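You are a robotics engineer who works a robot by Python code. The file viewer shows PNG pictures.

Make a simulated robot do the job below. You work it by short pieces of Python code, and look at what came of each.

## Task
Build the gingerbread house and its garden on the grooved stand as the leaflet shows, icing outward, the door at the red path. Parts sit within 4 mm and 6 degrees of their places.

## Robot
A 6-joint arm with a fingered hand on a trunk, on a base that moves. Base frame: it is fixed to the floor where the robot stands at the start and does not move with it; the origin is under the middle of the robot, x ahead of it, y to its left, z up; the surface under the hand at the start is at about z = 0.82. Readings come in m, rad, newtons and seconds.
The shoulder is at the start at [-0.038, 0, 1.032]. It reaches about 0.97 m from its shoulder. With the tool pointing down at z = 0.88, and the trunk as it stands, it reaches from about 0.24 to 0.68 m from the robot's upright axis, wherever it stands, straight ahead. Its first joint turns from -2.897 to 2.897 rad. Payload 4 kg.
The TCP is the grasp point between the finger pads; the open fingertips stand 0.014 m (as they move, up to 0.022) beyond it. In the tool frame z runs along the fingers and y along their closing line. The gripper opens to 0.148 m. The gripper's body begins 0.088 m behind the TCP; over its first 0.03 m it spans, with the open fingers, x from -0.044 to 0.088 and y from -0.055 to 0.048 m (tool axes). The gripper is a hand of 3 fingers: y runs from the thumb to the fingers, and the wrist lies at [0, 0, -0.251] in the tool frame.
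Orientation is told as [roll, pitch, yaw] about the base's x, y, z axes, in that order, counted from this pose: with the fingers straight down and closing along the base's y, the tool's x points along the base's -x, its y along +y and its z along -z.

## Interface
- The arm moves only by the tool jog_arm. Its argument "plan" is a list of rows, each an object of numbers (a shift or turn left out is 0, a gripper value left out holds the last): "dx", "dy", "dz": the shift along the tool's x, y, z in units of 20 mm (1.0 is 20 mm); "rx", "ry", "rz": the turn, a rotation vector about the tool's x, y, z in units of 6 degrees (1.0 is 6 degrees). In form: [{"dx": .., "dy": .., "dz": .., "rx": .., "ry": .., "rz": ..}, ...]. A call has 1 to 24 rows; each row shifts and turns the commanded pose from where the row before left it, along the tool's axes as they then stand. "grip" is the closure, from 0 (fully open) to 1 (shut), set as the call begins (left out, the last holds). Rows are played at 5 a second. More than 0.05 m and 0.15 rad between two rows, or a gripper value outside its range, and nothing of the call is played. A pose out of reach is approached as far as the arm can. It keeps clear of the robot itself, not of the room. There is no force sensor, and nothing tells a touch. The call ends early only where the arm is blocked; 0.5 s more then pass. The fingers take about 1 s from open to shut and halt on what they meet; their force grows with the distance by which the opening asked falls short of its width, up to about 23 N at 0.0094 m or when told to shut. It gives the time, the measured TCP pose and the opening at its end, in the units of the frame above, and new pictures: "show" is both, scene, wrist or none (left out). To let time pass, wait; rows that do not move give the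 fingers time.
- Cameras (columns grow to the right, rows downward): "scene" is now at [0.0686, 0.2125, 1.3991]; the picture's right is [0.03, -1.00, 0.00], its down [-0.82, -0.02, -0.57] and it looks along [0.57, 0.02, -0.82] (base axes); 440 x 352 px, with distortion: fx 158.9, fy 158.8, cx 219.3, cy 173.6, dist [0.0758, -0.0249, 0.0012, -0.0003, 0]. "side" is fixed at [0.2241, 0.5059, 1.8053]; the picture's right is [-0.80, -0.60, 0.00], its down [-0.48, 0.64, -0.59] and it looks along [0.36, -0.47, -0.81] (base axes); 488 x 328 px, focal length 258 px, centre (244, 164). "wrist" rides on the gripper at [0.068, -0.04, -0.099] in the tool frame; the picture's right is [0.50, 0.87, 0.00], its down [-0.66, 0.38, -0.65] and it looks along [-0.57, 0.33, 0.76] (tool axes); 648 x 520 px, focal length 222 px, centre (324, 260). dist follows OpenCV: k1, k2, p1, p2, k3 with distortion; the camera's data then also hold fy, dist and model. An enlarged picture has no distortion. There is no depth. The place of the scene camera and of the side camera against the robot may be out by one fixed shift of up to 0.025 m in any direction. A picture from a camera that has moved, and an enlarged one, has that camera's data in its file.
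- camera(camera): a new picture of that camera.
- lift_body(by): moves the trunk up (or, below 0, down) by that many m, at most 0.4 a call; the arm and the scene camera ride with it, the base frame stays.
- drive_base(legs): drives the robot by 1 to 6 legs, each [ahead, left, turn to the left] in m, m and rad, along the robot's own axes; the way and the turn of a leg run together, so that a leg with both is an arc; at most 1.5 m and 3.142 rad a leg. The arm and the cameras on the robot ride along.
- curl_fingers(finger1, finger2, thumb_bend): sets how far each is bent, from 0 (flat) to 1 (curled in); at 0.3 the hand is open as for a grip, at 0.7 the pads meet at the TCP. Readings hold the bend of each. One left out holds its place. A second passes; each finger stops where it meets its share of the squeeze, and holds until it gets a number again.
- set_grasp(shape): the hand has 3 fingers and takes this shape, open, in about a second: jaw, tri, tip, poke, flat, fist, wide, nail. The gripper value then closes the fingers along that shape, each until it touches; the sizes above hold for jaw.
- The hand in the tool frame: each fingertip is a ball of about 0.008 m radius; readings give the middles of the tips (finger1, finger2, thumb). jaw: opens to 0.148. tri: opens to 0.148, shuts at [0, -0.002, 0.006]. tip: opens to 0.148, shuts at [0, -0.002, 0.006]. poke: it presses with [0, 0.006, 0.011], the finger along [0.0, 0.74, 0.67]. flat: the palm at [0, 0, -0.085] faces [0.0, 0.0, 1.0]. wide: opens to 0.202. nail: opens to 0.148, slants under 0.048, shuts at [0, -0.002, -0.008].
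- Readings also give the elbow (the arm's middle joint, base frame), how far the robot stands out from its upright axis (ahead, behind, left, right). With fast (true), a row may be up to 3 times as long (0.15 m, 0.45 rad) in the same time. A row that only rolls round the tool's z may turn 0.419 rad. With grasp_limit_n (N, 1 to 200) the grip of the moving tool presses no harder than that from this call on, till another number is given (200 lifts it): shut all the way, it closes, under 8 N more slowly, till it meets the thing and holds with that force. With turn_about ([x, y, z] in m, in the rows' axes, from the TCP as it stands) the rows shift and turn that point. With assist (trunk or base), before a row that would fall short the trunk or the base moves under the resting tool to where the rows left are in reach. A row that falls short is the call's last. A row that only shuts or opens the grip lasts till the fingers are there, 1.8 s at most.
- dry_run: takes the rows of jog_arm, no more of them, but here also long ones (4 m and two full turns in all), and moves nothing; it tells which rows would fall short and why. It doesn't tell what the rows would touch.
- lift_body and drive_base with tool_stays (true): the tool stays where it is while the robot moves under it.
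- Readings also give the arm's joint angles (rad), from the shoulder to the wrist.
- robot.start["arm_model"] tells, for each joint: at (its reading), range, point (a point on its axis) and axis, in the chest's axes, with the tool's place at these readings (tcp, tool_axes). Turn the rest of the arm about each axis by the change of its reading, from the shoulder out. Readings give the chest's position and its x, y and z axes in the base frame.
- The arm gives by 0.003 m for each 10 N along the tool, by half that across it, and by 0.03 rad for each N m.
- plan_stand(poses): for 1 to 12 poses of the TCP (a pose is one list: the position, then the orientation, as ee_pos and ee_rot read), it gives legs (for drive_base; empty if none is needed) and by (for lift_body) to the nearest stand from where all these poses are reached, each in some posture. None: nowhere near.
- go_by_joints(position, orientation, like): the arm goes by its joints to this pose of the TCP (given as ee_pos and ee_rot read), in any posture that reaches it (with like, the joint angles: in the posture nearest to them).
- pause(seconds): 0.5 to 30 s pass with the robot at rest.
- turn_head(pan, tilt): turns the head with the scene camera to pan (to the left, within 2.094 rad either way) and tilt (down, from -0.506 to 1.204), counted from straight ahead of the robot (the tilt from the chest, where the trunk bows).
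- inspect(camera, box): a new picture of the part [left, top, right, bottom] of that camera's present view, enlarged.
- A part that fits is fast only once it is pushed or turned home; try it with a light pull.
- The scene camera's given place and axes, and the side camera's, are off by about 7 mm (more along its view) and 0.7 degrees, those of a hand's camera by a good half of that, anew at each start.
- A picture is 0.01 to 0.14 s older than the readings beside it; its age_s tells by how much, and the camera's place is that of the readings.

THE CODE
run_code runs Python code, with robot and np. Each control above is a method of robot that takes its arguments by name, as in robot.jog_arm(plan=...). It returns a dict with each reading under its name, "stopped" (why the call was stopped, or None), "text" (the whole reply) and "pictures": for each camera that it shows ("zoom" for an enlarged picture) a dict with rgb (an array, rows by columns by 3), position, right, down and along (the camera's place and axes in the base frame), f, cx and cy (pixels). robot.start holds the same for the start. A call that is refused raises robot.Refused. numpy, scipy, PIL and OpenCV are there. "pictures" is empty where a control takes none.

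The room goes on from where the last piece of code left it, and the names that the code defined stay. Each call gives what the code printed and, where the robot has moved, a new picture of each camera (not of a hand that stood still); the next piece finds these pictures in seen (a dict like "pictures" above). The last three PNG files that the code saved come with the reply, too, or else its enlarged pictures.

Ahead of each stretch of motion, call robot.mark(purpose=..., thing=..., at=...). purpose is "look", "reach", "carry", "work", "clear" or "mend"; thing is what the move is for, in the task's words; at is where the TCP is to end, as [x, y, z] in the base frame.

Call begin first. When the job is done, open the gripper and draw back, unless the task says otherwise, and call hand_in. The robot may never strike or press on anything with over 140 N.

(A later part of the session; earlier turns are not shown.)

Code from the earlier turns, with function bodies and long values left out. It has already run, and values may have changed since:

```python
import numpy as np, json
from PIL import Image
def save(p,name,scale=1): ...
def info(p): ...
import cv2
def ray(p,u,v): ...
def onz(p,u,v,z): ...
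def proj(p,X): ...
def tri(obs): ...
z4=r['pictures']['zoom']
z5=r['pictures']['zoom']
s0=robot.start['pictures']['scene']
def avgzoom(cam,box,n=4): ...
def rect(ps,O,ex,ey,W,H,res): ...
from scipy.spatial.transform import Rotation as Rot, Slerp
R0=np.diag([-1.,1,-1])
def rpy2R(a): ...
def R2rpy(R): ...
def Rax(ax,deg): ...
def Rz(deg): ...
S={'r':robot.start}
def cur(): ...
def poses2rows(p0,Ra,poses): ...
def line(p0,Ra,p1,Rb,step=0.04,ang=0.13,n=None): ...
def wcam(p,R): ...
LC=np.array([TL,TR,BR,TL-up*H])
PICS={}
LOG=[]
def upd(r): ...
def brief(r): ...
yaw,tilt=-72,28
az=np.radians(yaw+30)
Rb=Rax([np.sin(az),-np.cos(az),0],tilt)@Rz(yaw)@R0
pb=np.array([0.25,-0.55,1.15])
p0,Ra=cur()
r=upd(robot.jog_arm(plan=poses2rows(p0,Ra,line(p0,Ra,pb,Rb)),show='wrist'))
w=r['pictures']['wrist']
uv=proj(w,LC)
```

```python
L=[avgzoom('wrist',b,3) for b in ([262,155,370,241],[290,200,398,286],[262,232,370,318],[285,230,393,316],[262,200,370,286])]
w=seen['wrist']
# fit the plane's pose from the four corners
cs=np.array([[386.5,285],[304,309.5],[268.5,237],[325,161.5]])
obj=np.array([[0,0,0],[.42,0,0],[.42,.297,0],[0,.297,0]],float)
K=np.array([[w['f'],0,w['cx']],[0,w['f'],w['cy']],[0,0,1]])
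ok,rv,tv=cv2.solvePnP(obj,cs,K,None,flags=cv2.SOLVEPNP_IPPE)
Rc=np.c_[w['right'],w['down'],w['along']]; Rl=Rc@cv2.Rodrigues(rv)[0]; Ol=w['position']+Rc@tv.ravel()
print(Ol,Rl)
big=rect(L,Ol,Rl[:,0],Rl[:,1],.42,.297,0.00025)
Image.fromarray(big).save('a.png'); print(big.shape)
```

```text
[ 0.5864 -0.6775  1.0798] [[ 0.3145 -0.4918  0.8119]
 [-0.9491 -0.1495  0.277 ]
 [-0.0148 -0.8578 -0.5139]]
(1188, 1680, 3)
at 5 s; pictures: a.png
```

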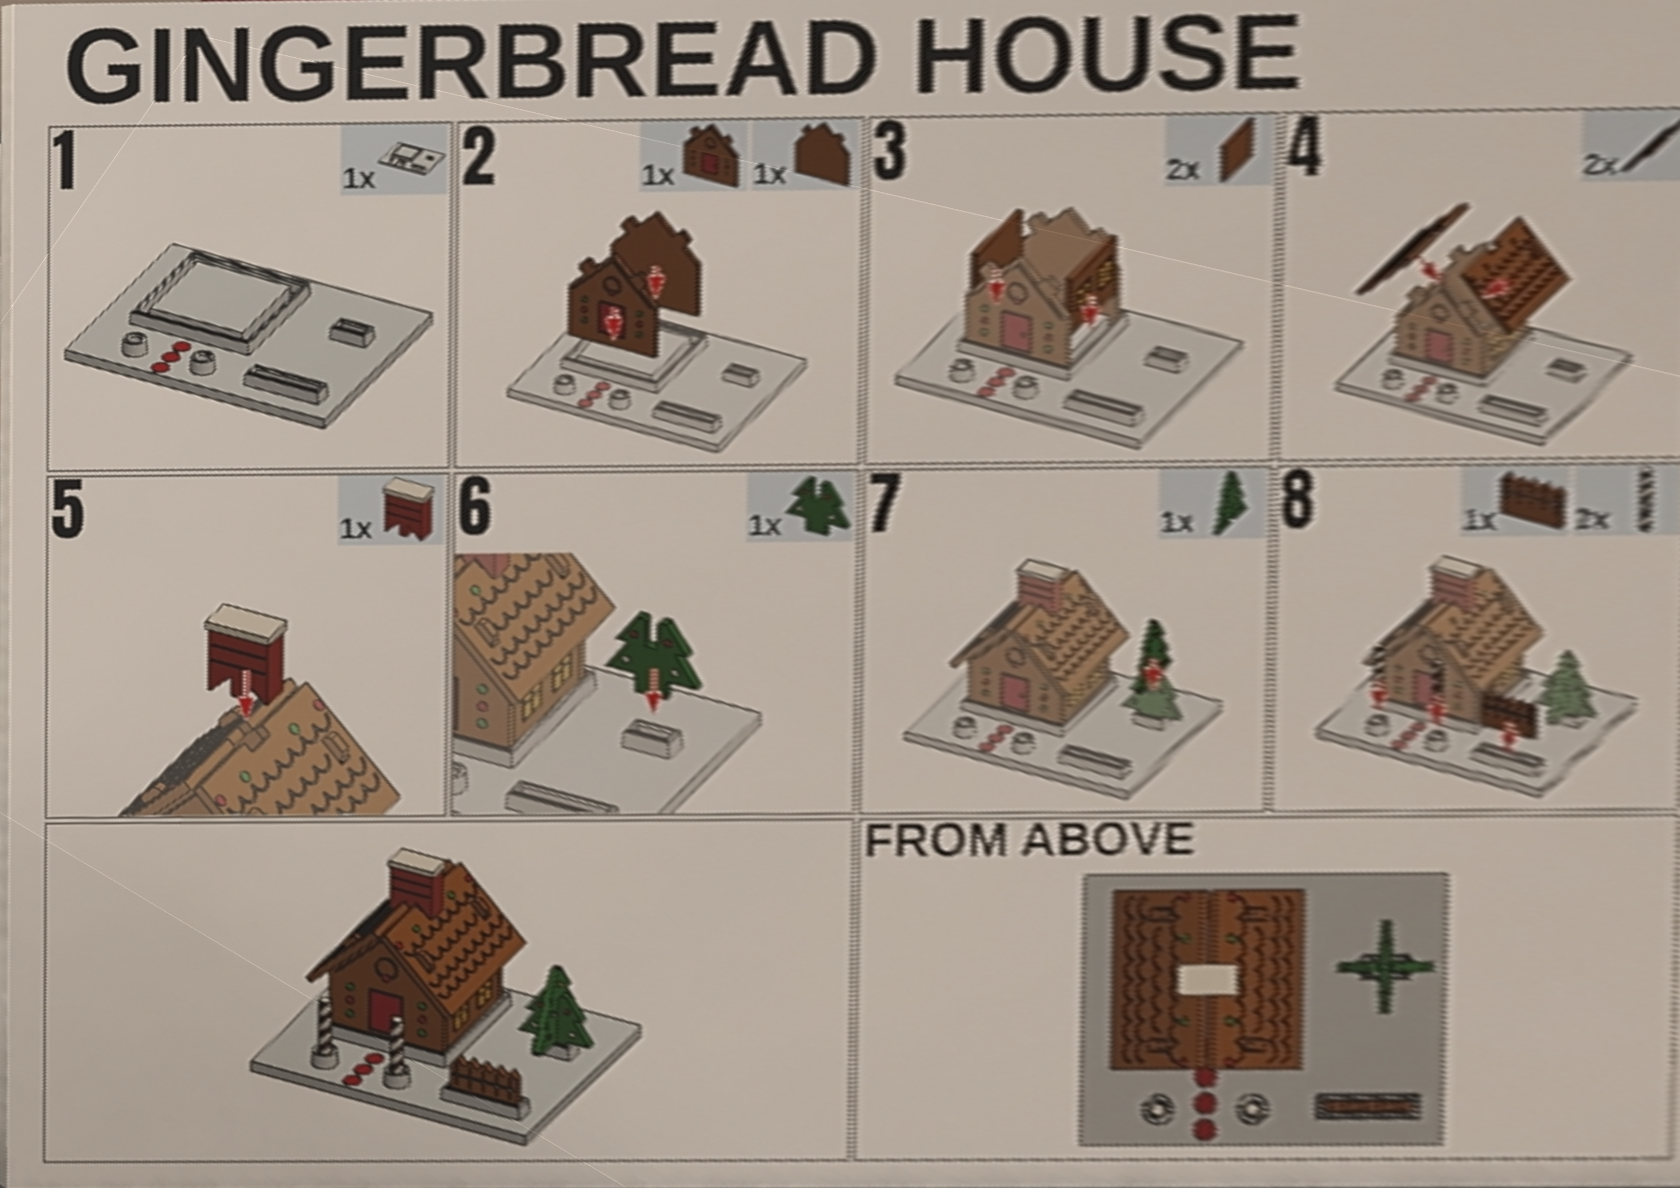

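```python
def sub(x0,y0,x1,y1,res=0.0001):
    return rect(L,Ol+Rl[:,0]*x0*0.00025+Rl[:,1]*y0*0.00025,Rl[:,0],Rl[:,1],(x1-x0)*0.00025,(y1-y0)*0.00025,res)
Image.fromarray(sub(860,100,1760,470,0.00015)).save('a.png')
Image.fromarray(sub(40,470,860,830,0.00015)).save('b.png')
Image.fromarray(np.hstack([sub(230,830,660,1160,0.00013),sub(1050,830,1480,1160,0.00013)])).save('c.png')
TH=np.radians(18)
U=np.array([np.cos(TH),np.sin(TH),0]);V=np.array([-np.sin(TH),np.cos(TH),0]);Z=np.array([0,0,1.])
def uvz(u,v,z): return u*U+v*V+z*Z
def touv(X): X=np.array(X); return np.stack([X@U,X@V,X@Z],-1)
def pose(u,v,z,yaw): return list(uvz(u,v,z))+[0,0,np.radians(18+yaw)]
for ps in [[pose(.82,.11,.91,-90),pose(.56,.15,.91,-90),pose(.82,.11,1.0,-90)],
           [pose(.82,.11,.91,-90),pose(.37,.15,.88,-90),pose(.82,.11,1.0,-90)],
           [pose(.79,-.02,.89,-90),pose(.28,.1,.88,-90),pose(.76,.11,1.02,-90)]]:
    print(robot.plan_stand(poses=[[float(x) for x in p] for p in ps])['text'])
```

```text
legs: [[0.3, 0.825, 0.0], [0.0, 0.0, -1.047]]
by: 0.1
legs: [[0.3, 0.825, 0.0], [0.0, 0.0, -1.047]]
by: 0.1
legs: None
by: None
at 5 s; pictures: scene, wrist, side, a.png, b.png, c.png
```

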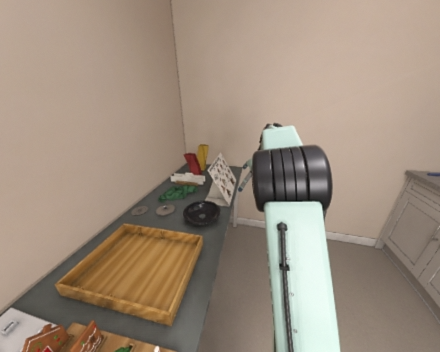

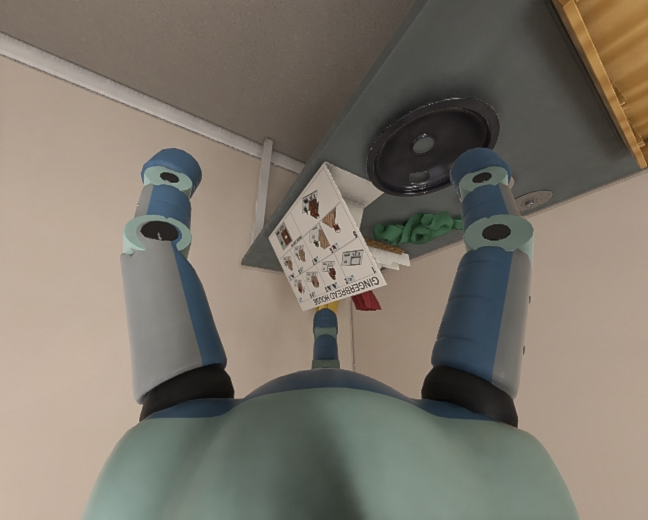

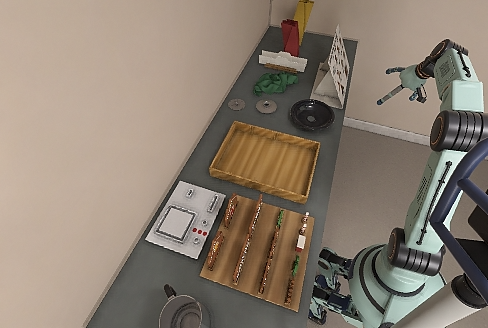

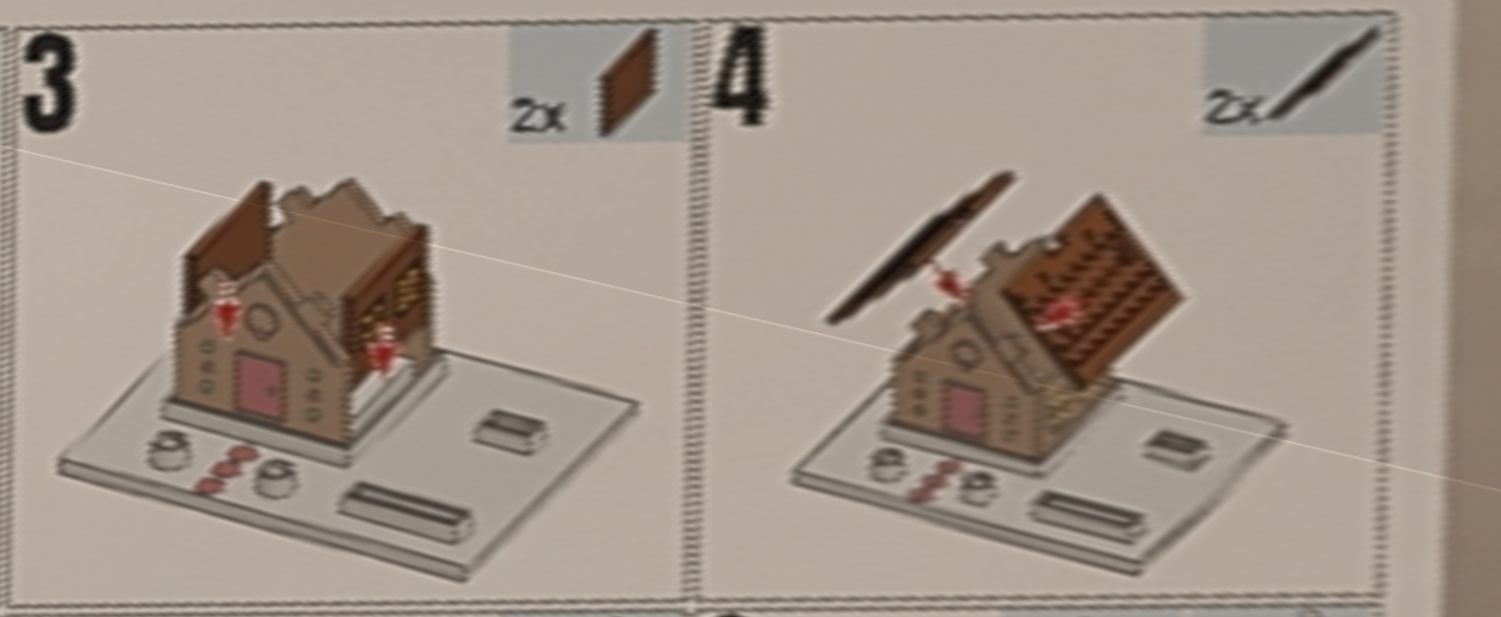

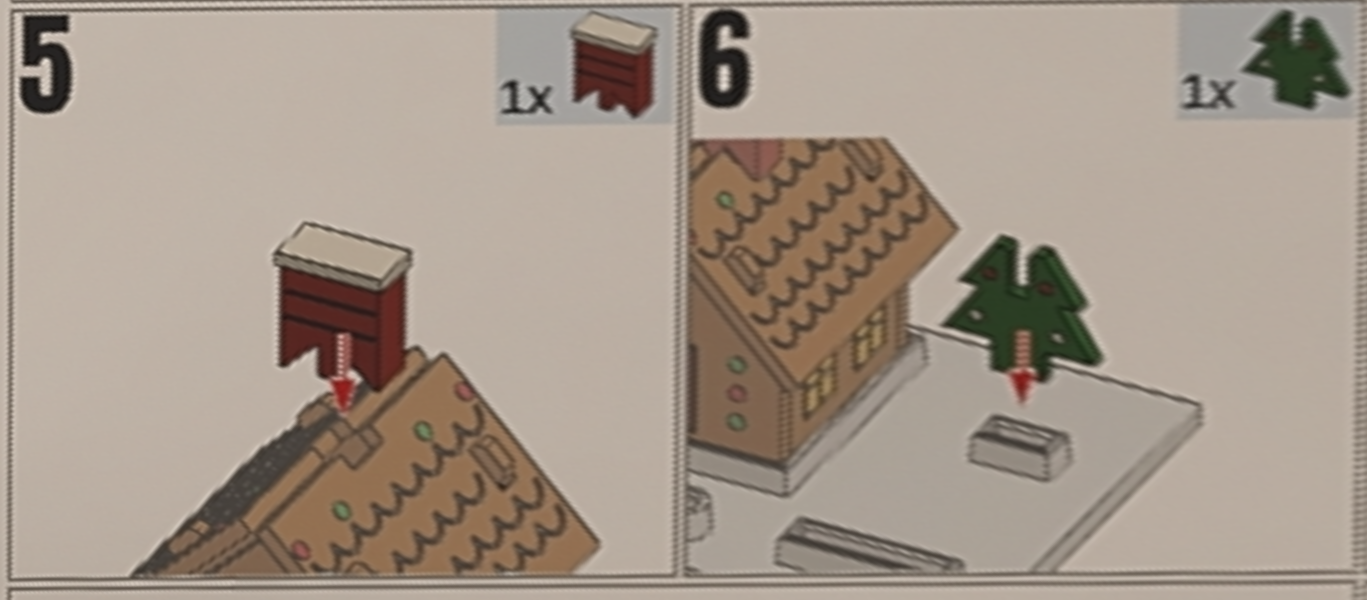

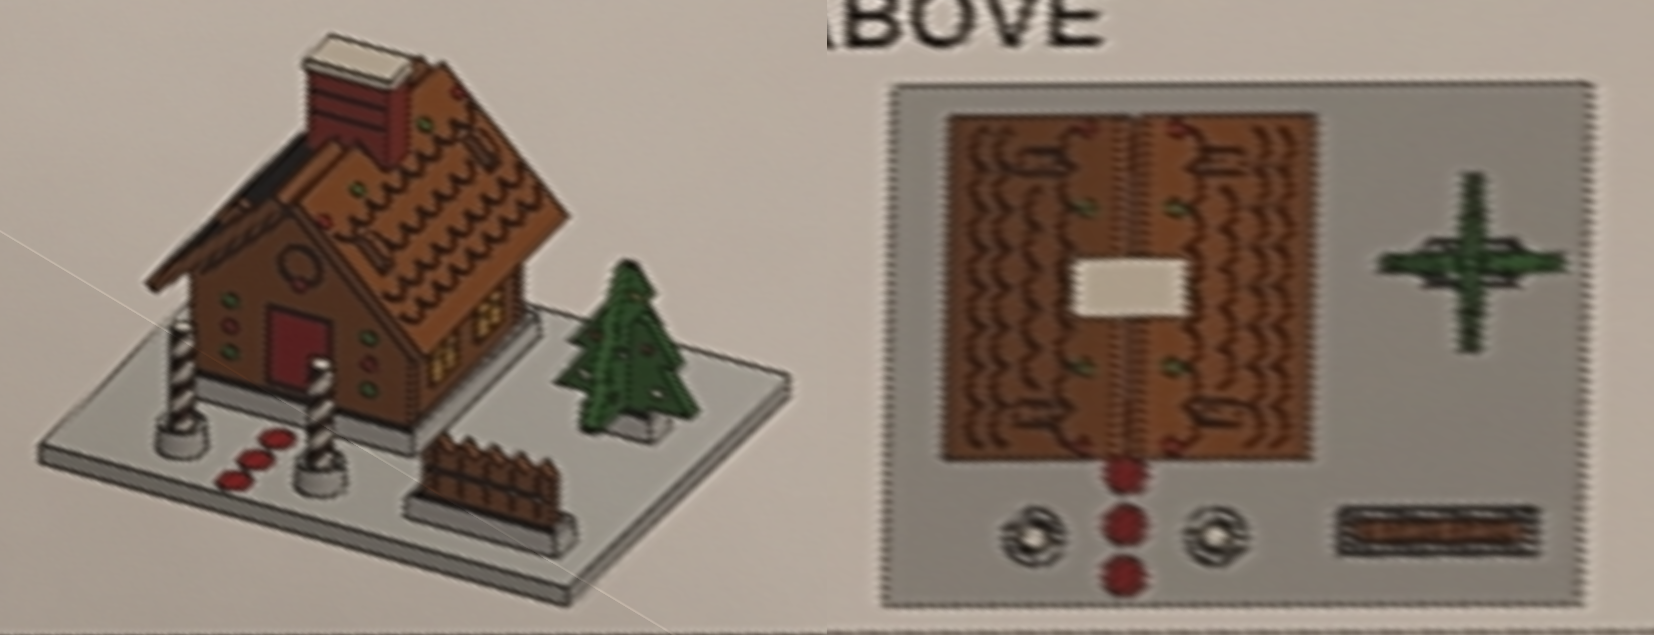

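```python
# groove outer corners, side (z4, shown 2x) and scene (z5, shown 2x)
pairs={'BL':((240,432),(137,181)),'BR':((371,209),(409,132)),'FR':((590,280),(479,313)),'FL':((473,515),(179,373)),
'treeslot':((529,117),(598,177)),'caneR':((645,356),(442,402)),'red1':((565,416),(341,395)),
'stBL':((169,492),(58,188)),'stBR':((449,22),(648,81))}
for k,(a,b) in pairs.items():
    X,e=tri([(z4,a[0]/2,a[1]/2),(z5,b[0]/2,b[1]/2)]); print(k,touv(X),np.round(e,4))
r=robot.inspect(camera='side',box=[290,200,488,328]); save(r['pictures']['zoom'],'a.png',2); zr=r['pictures']['zoom']
for uu in [.70,.74,.78,.80,.82,.84]:
    for zz in [.91,1.0]:
        print(uu,zz,robot.plan_stand(poses=[[float(x) for x in pose(uu,.11,zz,-90)]])['text'].replace('\n',' '))
```

```text
BL [0.8307 0.1599 0.8291] [0.0037 0.0037]
BR [0.8273 0.0316 0.8311] [0.0028 0.0028]
FR [0.6995 0.0332 0.8347] [0.0023 0.0023]
FL [0.701  0.1626 0.8341] [0.0025 0.0025]
treeslot [ 0.7724 -0.0442  0.8317] [0.0016 0.0016]
caneR [0.6568 0.0611 0.8315] [0.0022 0.0022]
red1 [0.6859 0.0982 0.8174] [0.0023 0.0023]
stBL [0.8545 0.195  0.8146] [0.0032 0.0032]
stBR [ 0.8491 -0.0939  0.8168] [0.0029 0.0029]
0.7 0.91 legs: [[0.15, 0.225, 0.0], [0.0, 0.0, 0.262]] by: -0.1
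0.7 1.0 legs: [[0.15, 0.225, 0.0], [0.0, 0.0, 0.262]] by: -0.1
0.74 0.91 legs: [[0.15, 0.225, 0.0], [0.0, 0.0, 0.262]] by: -0.1
0.74 1.0 legs: [[0.15, 0.225, 0.0], [0.0, 0.0, 0.262]] by: -0.1
0.78 0.91 legs: [[0.15, 0.225, 0.0], [0.0, 0.0, 0.262]] by: -0.1
0.78 1.0 legs: [[0.15, 0.225, 0.0], [0.0, 0.0, 0.262]] by: -0.1
0.8 0.91 legs: [[0.15, 0.225, 0.0], [0.0, 0.0, 0.262]] by: -0.1
0.8 1.0 legs: [[0.3, 0.825, 0.0], [0.0, 0.0, -1.047]] by: 0.1
0.82 0.91 legs: [[0.15, 0.225, 0.0], [0.0, 0.0, 0.262]] by: -0.1
0.82 1.0 legs: [[0.3, 0.825, 0.0], [0.0, 0.0, -1.047]] by: 0.1
0.84 0.91 legs: [[0.3, 0.825, 0.0], [0.0, 0.0, -1.047]] by: 0.1
0.84 1.0 legs: [[0.3, 0.825, 0.0], [0.0, 0.0, -1.047]] by: 0.1
at 5 s; pictures: scene, wrist, side, a.png
```

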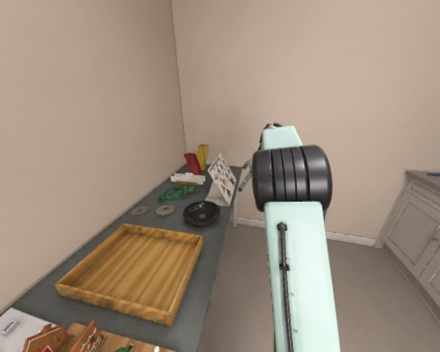

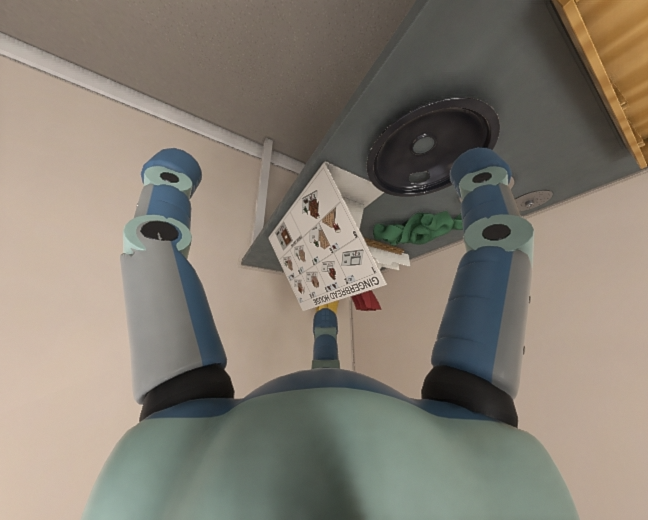

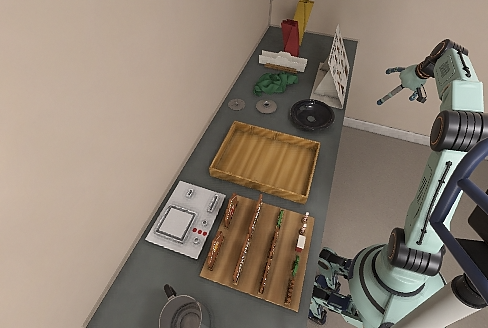

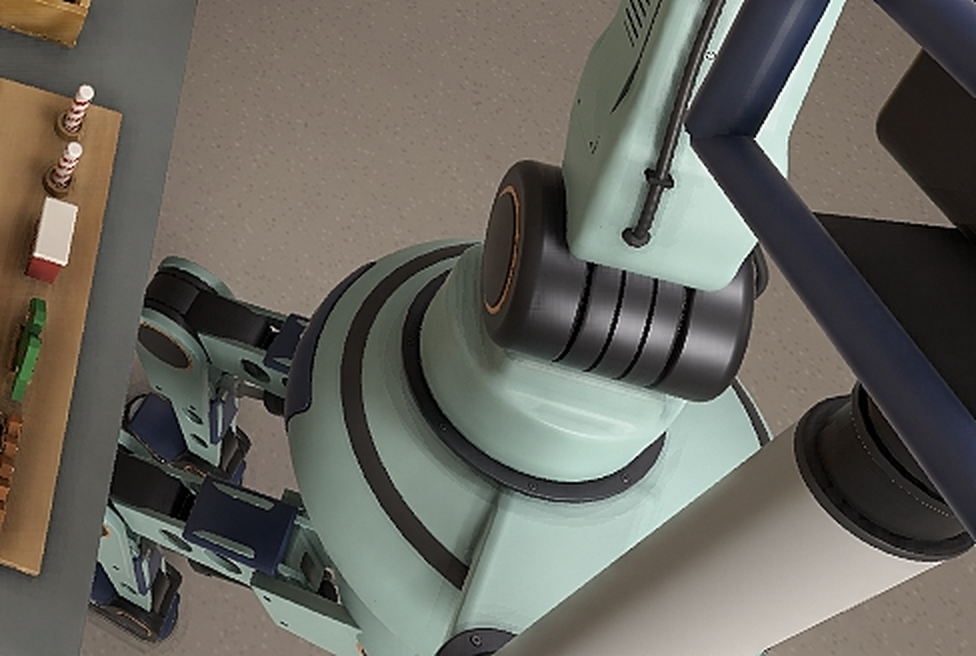

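```python
p0,Ra=cur()
def dry(p1,R1,via=None):
    p0,Ra=cur()
    poses=(via or [])+[(np.array(p1,float),R1)]
    return robot.dry_run(plan=poses2rows(p0,Ra,poses))
via=[(np.array([0.45,-0.2,1.05]),Rz(-90)@R0)]
for x,z in [(.66,.91),(.68,.91),(.70,.91),(.72,.91),(.75,.91),(.8,.91),(.64,1.0),(.66,1.0),(.68,1.0),(.72,1.0),(.22,.88),(.18,.88),(.15,.88)]:
    d=dry([x,0,z],Rz(-90)@R0,via); print(x,z,d['text'].split('fingertips')[0].replace('\n',' | '))
print({k:v for k,v in d.items() if k!='text'})
```

```text
0.66 0.91 every row is in reach | 
0.68 0.91 would fall short: row 2 (row 2: the arm is stretched; short by 0.008 m and 0.0 rad; the last pose is in reach with the trunk moved by 0.05 m; with assist the robot looks for a place from which the rows are in reach) | 
0.7 0.91 would fall short: row 2 (row 2: the arm is stretched; short by 0.038 m and 0.0 rad; the last pose is in reach with the trunk moved by 0.1 m; with assist the robot looks for a place from which the rows are in reach) | 
0.72 0.91 would fall short: row 2 (row 2: the arm is stretched; short by 0.068 m and 0.0 rad; no clear posture reaches the last pose from here; it does with the base 0.1 m ahead and 0.0 to the left; it does with the tool turned by [0.0, -0.524, 0.0] rad about the base axes; with assist the robot looks for a place from which the rows are in reach) | 
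0.75 0.91 would fall short: row 2 (row 2: the arm is stretched; short by 0.11 m and 0.0 rad; no clear posture reaches the last pose from here; it does with the base 0.2 m ahead and 0.0 to the left; it does with the tool turned by [0.0, -0.524, 0.0] rad about the base axes; with assist the robot looks for a place from which the rows are in reach) | 
0.8 0.91 would fall short: row 2 (row 2: the arm is stretched; short by 0.173 m and 0.0 rad; no clear posture reaches the last pose from here; it does with the base 0.2 m ahead and 0.0 to the left; with assist the robot looks for a place from which the rows are in reach) | 
0.64 1.0 every row is in reach | 
0.66 1.0 would fall short: row 2 (row 2: the arm is stretched; short by 0.01 m and 0.0 rad; the last pose is in reach with the trunk moved by 0.05 m; with assist the robot looks for a place from which the rows are in reach) | 
0.68 1.0 would fall short: row 2 (row 2: the arm is stretched; short by 0.038 m and 0.0 rad; the last pose is in reach with the trunk moved by 0.1 m; with assist the robot looks for a place from which the rows are in reach) | 
0.72 1.0 would fall short: row 2 (row 2: the arm is stretched; short by 0.093 m and 0.0 rad; no clear posture reaches the last pose from here; it does with the base 0.2 m ahead and 0.0 to the left; it does with the tool turned by [0.0, -0.524, 0.0] rad about the base axes; with assist the robot looks for a place from which the rows are in reach) | 
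0.22 0.88 would fall short: row 2 (row 2: joint 3 at its end (1 is at the shoulder); short by 0.005 m and 0.0 rad; the last pose is in reach with the trunk moved by -0.05 m; with assist the robot looks for a place from which the rows are in reach) | 
0.18 0.88 would fall short: row 2 (row 2: joint 3 at its end (1 is at the shoulder); short by 0.049 m and 0.0 rad; the last pose is in reach with the trunk moved by -0.1 m; with assist the robot looks for a place from which the rows are in reach) | 
0.15 0.88 would fall short: row 2 (row 2: joint 3 at its end (1 is at the shoulder); short by 0.076 m and 0.0 rad; the last pose is in reach with the trunk moved by -0.15 m; with assist the robot looks for a place from which the rows are in reach) | 
{'stopped': None, 'would fall short': 'row 2 (row 2: joint 3 at its end (1 is at the shoulder); short by 0.076 m and 0.0 rad; the last pose is in reach with the trunk moved by -0.15 m; with assist the robot looks for a place from which the rows are in reach)', 'fingertips at the last pose, as now bent (base frame)': [[0.191, 0.071, 0.872], [0.191, -0.071, 0.872], [0.068, 0.0, 0.872]], 'pictures': {}}
at 5 s; pictures: scene, wrist, side
```

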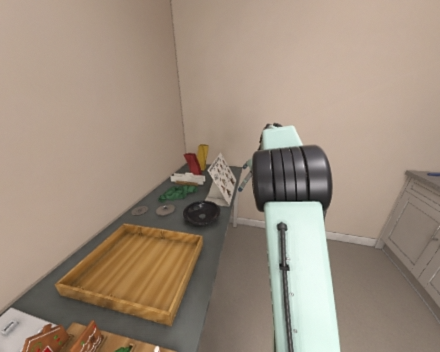

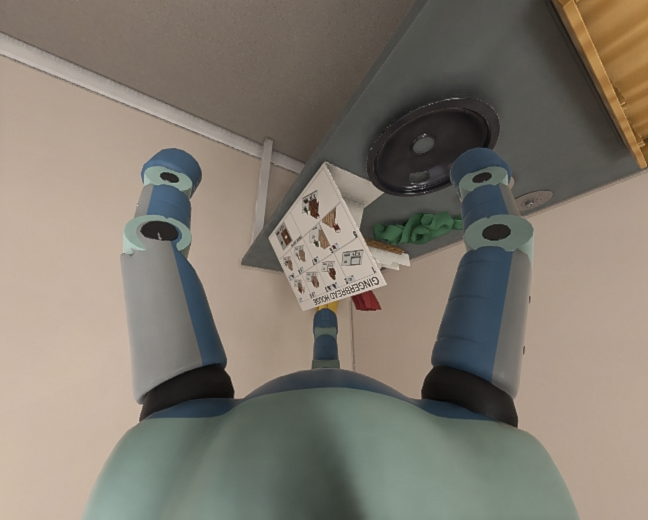

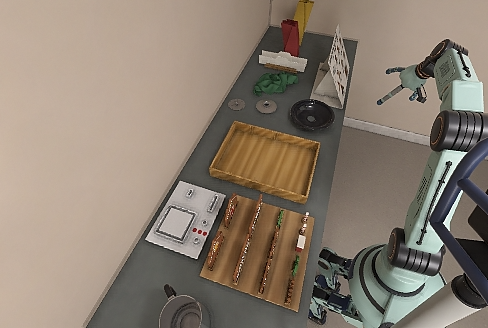

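```python
print(proj(zr,np.array([[-0.069,0,0.867],[-0.038,0,1.032],[-0.069,0,0.80]]))*2)
for z in [.65,.7,.75,.8,.85]:
    print(z,touv(onz(zr,287/2,410/2,z)),touv(onz(zr,343/2,400/2,z)),touv(onz(zr,405/2,350/2,z)),onz(s0,283,296,z),onz(s0,283,304,z))
print('edge',touv(onz(zr,197/2,0,0.81)),touv(onz(zr,80/2,650/2,0.81)))
Image.fromarray(s0['rgb'][240:352,200:440]).resize((1200,560),Image.LANCZOS).save('a.png')
# probe stands
for u_,v_,z_ in [(.5,.11,.91),(.6,.11,.91),(.64,.11,.91),(.66,.11,.91),(.68,.11,.91),(.7,-.2,.91),(.75,-.2,.91),(.8,-.2,.91),(.82,-.2,.91),(.84,-.2,.91),(.86,-.2,.91),(.8,-.2,1.0),(.82,-.2,1.0),(.8,0,1.0),(.82,0,1.0)]:
    d=robot.plan_stand(poses=[[float(x) for x in pose(u_,v_,z_,-90)]]); lg=d['legs']
    print(u_,v_,z_,lg,d['by'],touv([lg[0][0],lg[0][1],0]) if lg else '')
```

```text
[[539.1733 375.1222]
 [619.7423 273.0974]
 [495.4194 398.1653]]
0.65 [0.0373 0.0306 0.65  ] [-0.0072  0.0068  0.65  ] [-0.0556 -0.0532  0.65  ] [ 0.056  -0.0199  0.65  ] [ 0.0339 -0.0151  0.65  ]
0.7 [0.0517 0.0471 0.7   ] [0.0091 0.0244 0.7   ] [-0.0372 -0.033   0.7   ] [ 0.0568 -0.0044  0.7   ] [0.0363 0.0001 0.7   ]
0.75 [0.0661 0.0636 0.75  ] [0.0254 0.0419 0.75  ] [-0.0188 -0.0129  0.75  ] [0.0577 0.0111 0.75  ] [0.0386 0.0153 0.75  ]
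0.8 [0.0804 0.0801 0.8   ] [0.0417 0.0594 0.8   ] [-0.0004  0.0072  0.8   ] [0.0585 0.0266 0.8   ] [0.0409 0.0305 0.8   ]
0.85 [0.0948 0.0966 0.85  ] [0.058 0.077 0.85 ] [0.018  0.0273 0.85  ] [0.0594 0.0421 0.85  ] [0.0432 0.0457 0.85  ]
edge [ 0.1929 -0.2417  0.81  ] [0.1989 0.2807 0.81  ]
0.5 0.11 0.91 [] 0.0 
0.6 0.11 0.91 [[0.075, 0.075, 0.0]] 0.0 [0.0945 0.0482 0.    ]
0.64 0.11 0.91 [[0.075, 0.15, 0.0]] 0.0 [0.1177 0.1195 0.    ]
0.66 0.11 0.91 [[0.15, 0.075, 0.0]] -0.1 [0.1658 0.025  0.    ]
0.68 0.11 0.91 [[0.15, 0.075, 0.0]] -0.1 [0.1658 0.025  0.    ]
0.7 -0.2 0.91 [[0.225, -0.075, 0.0], [0.0, 0.0, 0.262]] -0.1 [ 0.1908 -0.1409  0.    ]
0.75 -0.2 0.91 [[0.225, -0.075, 0.0], [0.0, 0.0, 0.262]] -0.1 [ 0.1908 -0.1409  0.    ]
0.8 -0.2 0.91 [[0.225, -0.075, 0.0], [0.0, 0.0, 0.262]] -0.1 [ 0.1908 -0.1409  0.    ]
0.82 -0.2 0.91 None None 
0.84 -0.2 0.91 None None 
0.86 -0.2 0.91 None None 
0.8 -0.2 1.0 None None 
0.82 -0.2 1.0 None None 
0.8 0 1.0 None None 
0.82 0 1.0 None None
at 5 s; pictures: scene, wrist, side, a.png
```

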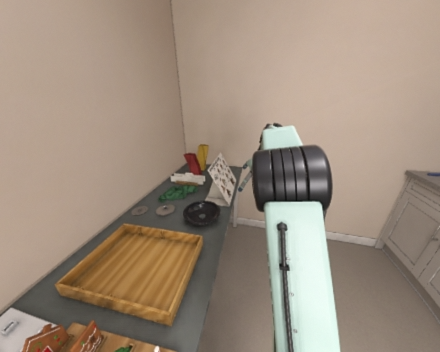

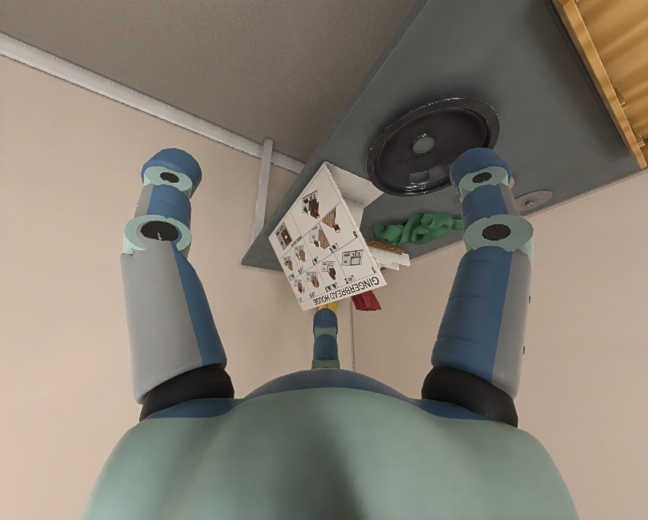

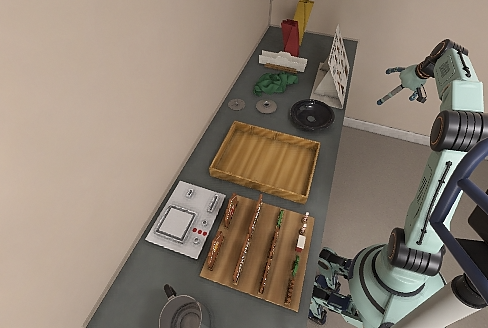

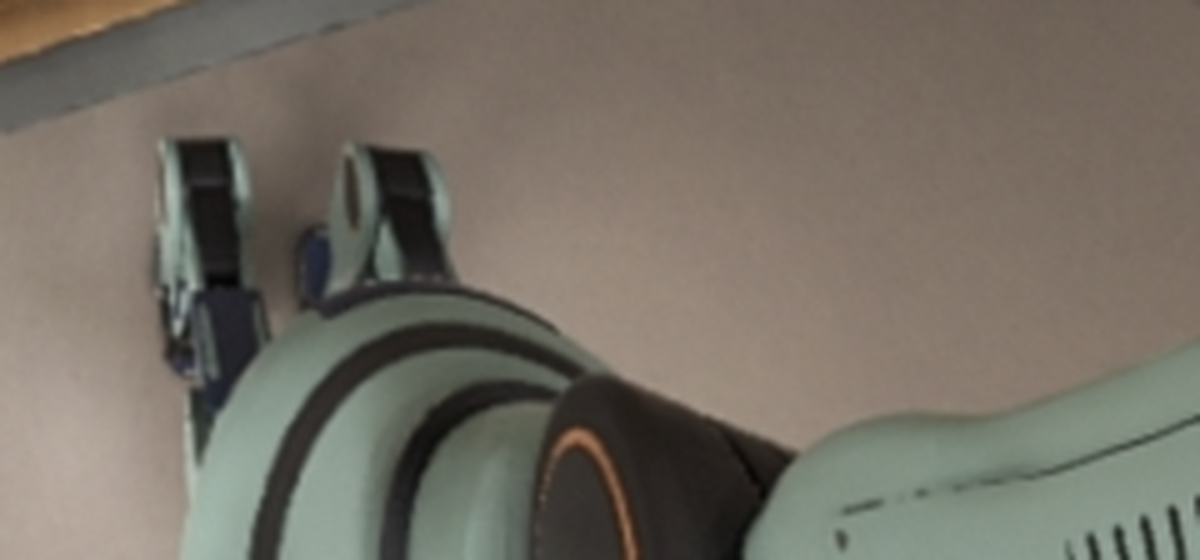

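```python
robot.mark(purpose='reach',thing='window gable (crouch to step up to the counter)',at=[0.25,-0.55,1.05])
r=upd(robot.lift_body(by=-0.1)); print(r['text'])
r=upd(robot.turn_head(pan=-0.3,tilt=0.75)); print(info(r['pictures']['scene']))
AM=robot.start['arm_model']
JI=[0,1,3,4,5,6]
def fk_chest(q):
    R=np.eye(3);t=np.zeros(3);pts=[];axs=[]
    for i in JI:
        a=np.array(AM['axis'][i]);a/=np.linalg.norm(a);c=np.array(AM['point'][i])
        pts.append(R@c+t);axs.append(R@a)
        Q=Rot.from_rotvec(a*(q[i]-AM['at'][i])).as_matrix()
        t=R@(c-Q@c)+t;R=R@Q
    return R@np.array(AM['tcp'])+t,R@np.array(AM['tool_axes']).T,np.array(pts),np.array(axs)
def chest(r=None):
    r=r or S['r']; return np.array(r['chest position']),np.array(r['chest axes']).T
def fk(q,ch):
    p,R,pts,axs=fk_chest(q); return ch[0]+ch[1]@p,ch[1]@R,ch[0]+pts@ch[1].T,axs@ch[1].T
p,R,pts,axs=fk(r['joint angles'],chest()); print(p,R2rpy(R),r['ee_pos'],r['ee_rot']); print(pts)
```

```text
t: 6.3
ee_pos: [0.2505, -0.5496, 1.0505]
ee_rot: [0.261, -0.419, -1.315]
gripper_width: 0.1479
shape: jaw
bend: [0.3, 0.3, 0.3]
fingertips: [[0.071, 0.041, 0.0058], [-0.071, 0.0406, 0.0062], [0.0003, -0.0818, 0.0063]]
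joint angles: [1.34, 0.271, 0.0, 1.342, 0.532, 1.091, -1.756]
elbow: [0.0804, -0.1323, 1.2646]
trunk travel left (down, up): [-0.083, 0.234]
robot x, y, heading: [-0.001, 0.0017, -0.001]
stands out: [0.319, 0.317, 0.359, 0.613]
chest position: [-0.0591, 0.0005, 0.937]
chest axes: [[0.9748, 0.0, -0.2231], [0.0, 1.0, -0.0001], [0.2231, 0.0001, 0.9748]]
head pan, tilt: [-1.051, 0.4]
{'position': array([0.103 , 0.1781, 1.317 ]), 'right': array([-0.2977, -0.9547,  0.    ]), 'down': array([-0.6504,  0.2028, -0.732 ]), 'along': array([ 0.6988, -0.2179, -0.6813]), 'f': 158.9, 'cx': 219.3, 'cy': 173.6, 'fy': 158.8, 'dist': array([ 0.0758, -0.0249,  0.0012, -0.0003,  0.    ]), 'model': 'radial', 'age_s': 0.032}
[ 0.2489 -0.5494  1.0487] [ 0.26   -0.417  -1.3147] [0.2493, -0.5508, 1.0495] [0.261, -0.419, -1.315]
[[-0.0671  0.0004  0.7669]
 [-0.0298  0.0004  0.9302]
 [ 0.079  -0.1332  1.2648]
 [ 0.1115 -0.2423  1.2917]
 [ 0.1617 -0.4708  1.2703]
 [ 0.186  -0.4928  1.2084]]
at 8 s; pictures: scene, wrist, side
```

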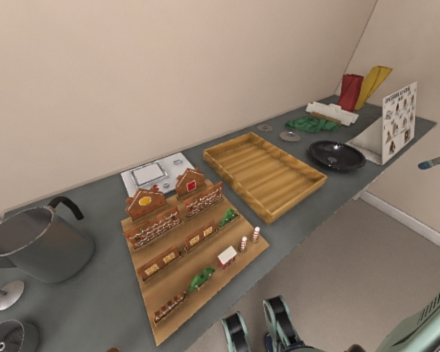

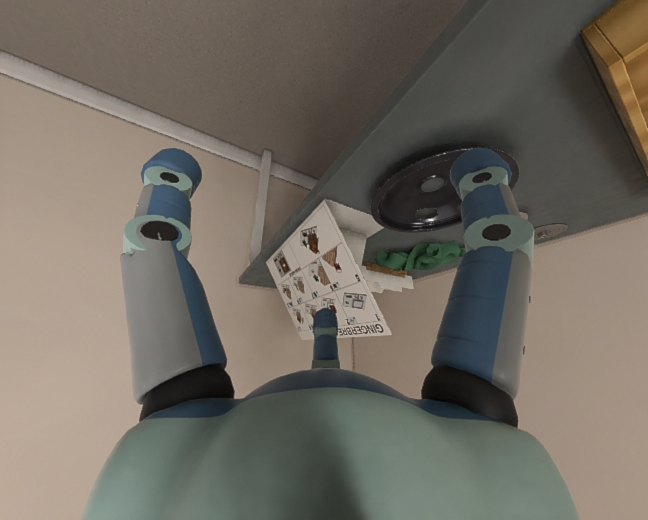

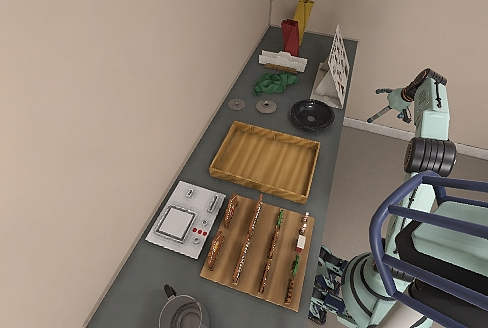

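```python
PICS['c1_a']=avgzoom('scene',[115,140,225,228],3)
PICS['c1_b']=avgzoom('scene',[180,195,270,267],3)
PICS['c1_c']=avgzoom('scene',[135,235,235,335],3)
for k,f in zip(['c1_a','c1_b','c1_c'],'abc'): save(PICS[k],f+'.png',2.5)
```

```text
at 8 s; pictures: a.png, b.png, c.png
```

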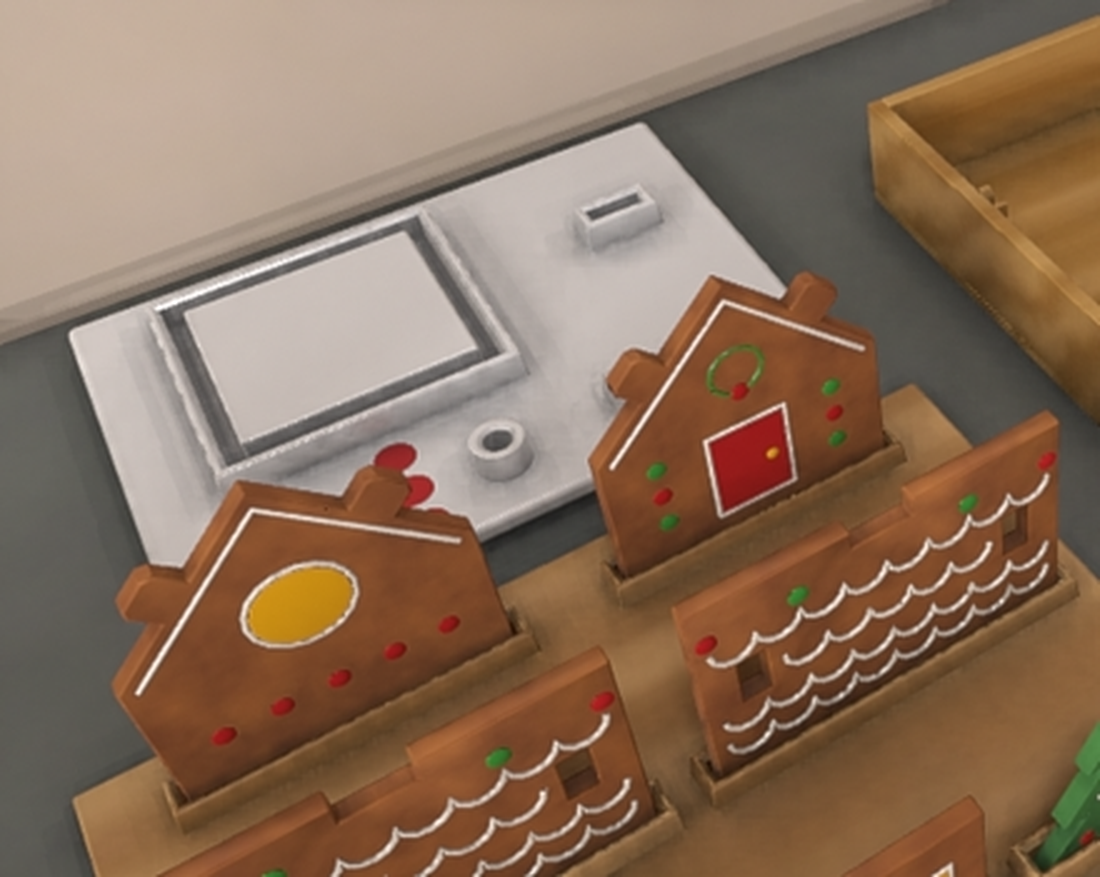

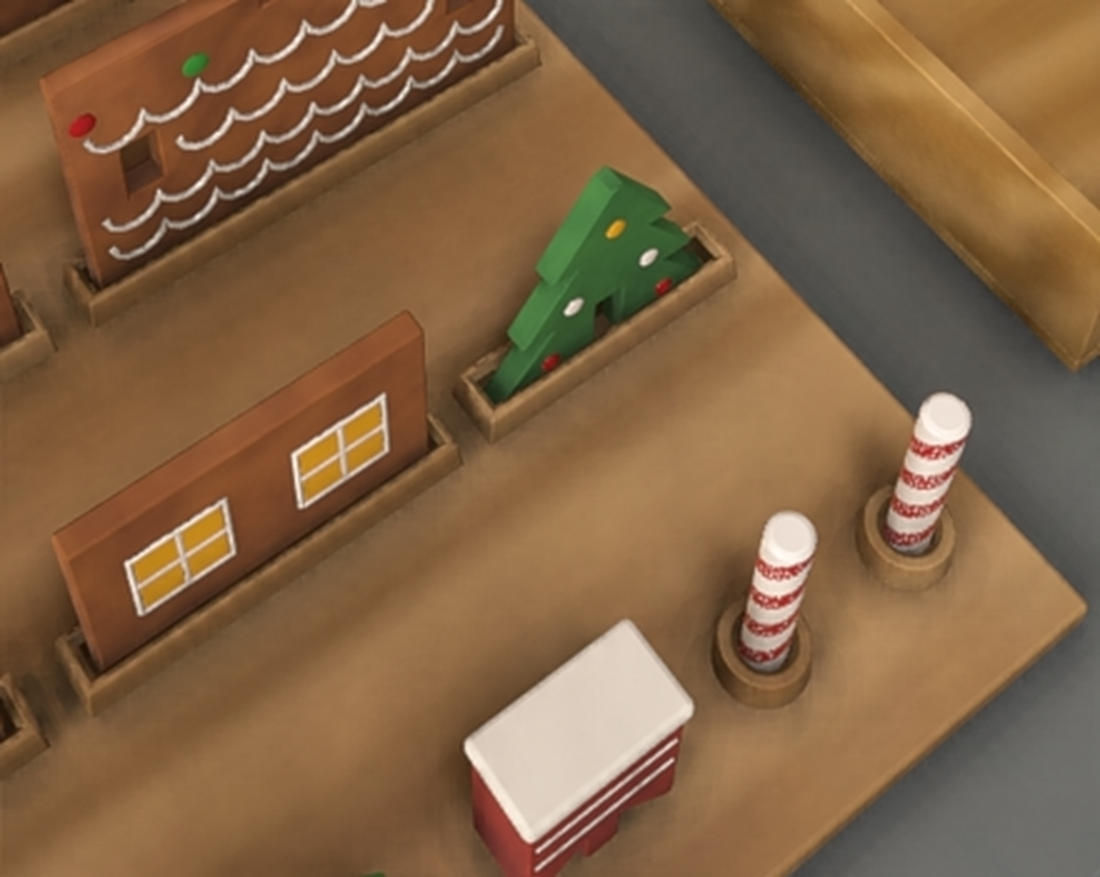

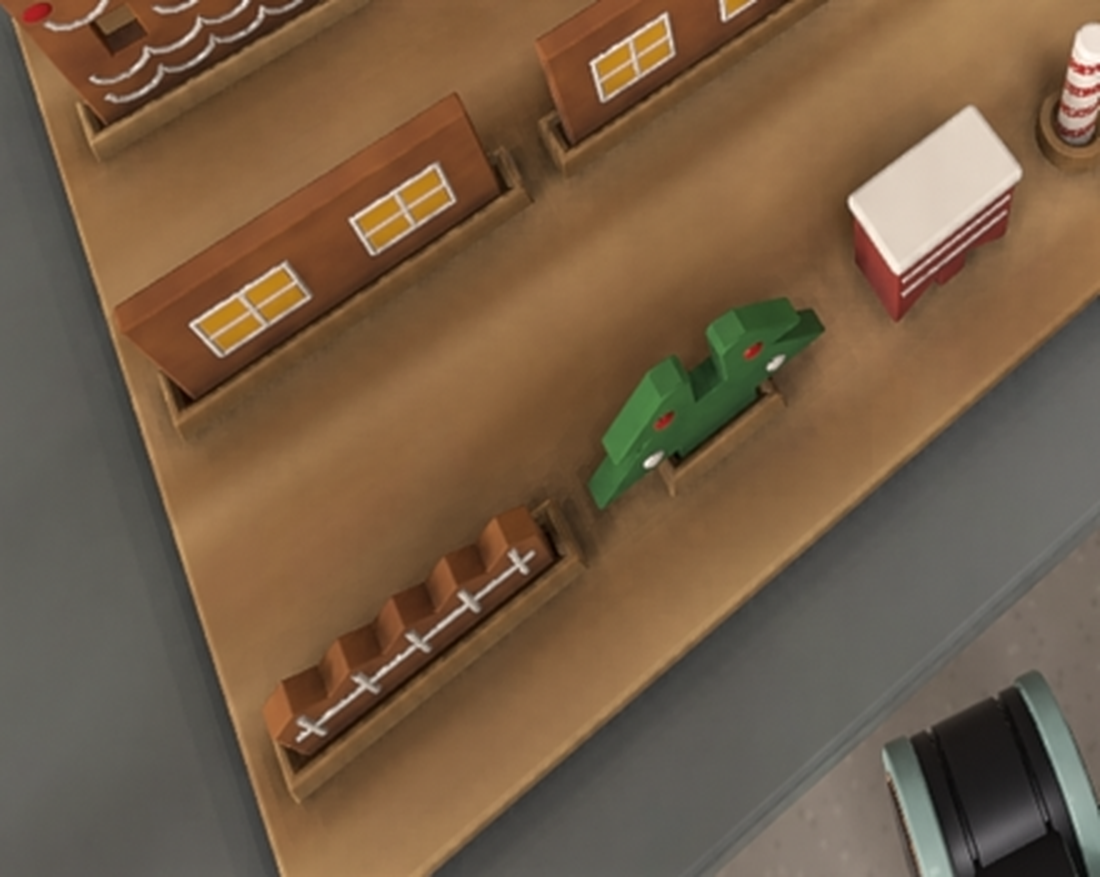

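```python
PICS['z4']=z4;PICS['z5']=z5
SC={'w0_a':1.5,'w0_b':1.5,'w0_c':1.5,'s_a':2,'s_b':2,'s_c':2,'s_d':2,'s_e':2,'s_f':2,'z4':2,'z5':2,'c1_a':2.5,'c1_b':2.5,'c1_c':2.5}
def px(k,u,v): s=SC[k]; return (u+.5)/s-.5,(v+.5)/s-.5
def T(*obs):
    X,e=tri([(PICS[k],*px(k,u,v)) for k,u,v in obs]); return touv(X),np.round(e,4)
O={
'door_icing_apex':[('w0_b',524,716),('c1_a',724,302),('s_a',387,154),('z5',707,334)],
'door_knob':[('w0_b',408,463),('c1_a',772,453),('s_a',406,254),('z5',711,489)],
'door_redL':[('w0_b',555,496),('c1_a',663,496),('s_a',356,372),('z5',595,508)],
'door_redR':[('w0_b',322,463),('c1_a',835,412),('s_a',434,173),('z5',783,463)],
'roofR_redR':[('w0_b',386,299),('c1_a',1047,460),('s_a',754,114)],
'roofR_greenR':[('w0_b',520,320),('c1_a',968,503),('s_a',724,205)],
'roofR_greenL':[('w0_b',776,361),('c1_a',798,596),('s_a',662,393)],
'caneR_top':[('w0_a',297,296),('c1_b',945,414),('s_b',701,128)],
'caneL_top':[('w0_a',568,363),('c1_b',790,534),('s_b',672,268)],
'chim_top_BL':[('w0_a',858,500),('c1_b',467,745),('s_b',571,531)],
'chim_top_FL':[('w0_a',965,371),('c1_b',529,836),('s_b',651,553)],
'chim_top_BR':[('w0_a',645,450),('c1_b',627,621),('s_b',602,389)],
'chim_top_FR':[('w0_a',748,312),('c1_b',692,706),('s_b',678,409)],
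'wallL_top_FL':[('w0_c',714,717),('c1_c',128,333),('s_c',221,440)],
'wallL_top_FR':[('w0_c',399,656),('c1_c',467,110),('s_c',311,89)],
'win_icing_apex':[('c1_a',252,511),('z5',239,438),('z4',724,499)],
'win_yellow':[('c1_a',299,604),('z5',255,530),('z4',739,551)],
'BL':[('z4',240,432),('z5',137,181),('c1_a',151,306)],
'BR':[('z4',371,209),('z5',409,132),('c1_a',423,211)],
'FR':[('z4',590,280),('z5',479,313),('c1_a',521,352)],
'FL':[('z4',473,515),('z5',179,373),('c1_a',217,472)],
'treeslot':[('z4',529,117),('z5',598,177),('c1_a',613,206),('w0_b',120,748)],
'sockR':[('z4',645,356),('z5',442,402),('c1_a',497,440),('w0_b',690,641)],
}
for k,o in O.items(): print(k,*T(*o))
```

```text
door_icing_apex [ 0.5598 -0.0121  0.9442] [0.0026 0.0051 0.0041 0.0007]
door_knob [ 0.5604 -0.0212  0.8591] [0.0021 0.005  0.004  0.0003]
door_redL [0.56   0.0253 0.8641] [0.0024 0.0054 0.0043 0.0003]
door_redR [ 0.5608 -0.0501  0.8643] [0.0021 0.0052 0.004  0.0001]
roofR_redR [ 0.4612 -0.0834  0.9044] [0.0015 0.0037 0.0031]
roofR_greenR [ 0.461  -0.0494  0.9042] [0.0016 0.0042 0.0035]
roofR_greenL [0.4603 0.0179 0.9039] [0.0019 0.0047 0.0038]
caneR_top [ 0.2765 -0.0802  0.8913] [0.0015 0.0025 0.0027]
caneL_top [ 0.2761 -0.0307  0.8918] [0.0016 0.0029 0.0031]
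chim_top_BL [0.2868 0.0516 0.8745] [0.0018 0.0048 0.0045]
chim_top_FL [0.2639 0.051  0.8753] [0.0014 0.0042 0.0039]
chim_top_BR [0.2873 0.0064 0.8749] [0.0014 0.0037 0.0036]
chim_top_FR [0.2642 0.006  0.8759] [0.0017 0.0031 0.0032]
wallL_top_FL [0.3643 0.2264 0.8904] [0.0033 0.0067 0.0051]
wallL_top_FR [0.3657 0.1305 0.8909] [0.0024 0.0057 0.0048]
win_icing_apex [0.5678 0.1485 0.9318] [0.0015 0.0018 0.0003]
win_yellow [0.5643 0.1506 0.8864] [0.0036 0.0015 0.004 ]
BL [0.8337 0.157  0.8264] [0.006  0.0021 0.0049]
BR [0.8301 0.0287 0.8275] [0.0041 0.0024 0.0035]
FR [0.702  0.0298 0.8309] [0.004  0.0022 0.0041]
FL [0.7034 0.1599 0.8317] [0.0046 0.0015 0.0047]
treeslot [ 0.769  -0.0442  0.8363] [0.0039 0.0004 0.0054 0.002 ]
sockR [0.617  0.0764 0.8795] [0.025  0.0077 0.0162 0.0217]
at 8 s; pictures: none, as the robot has not moved
```

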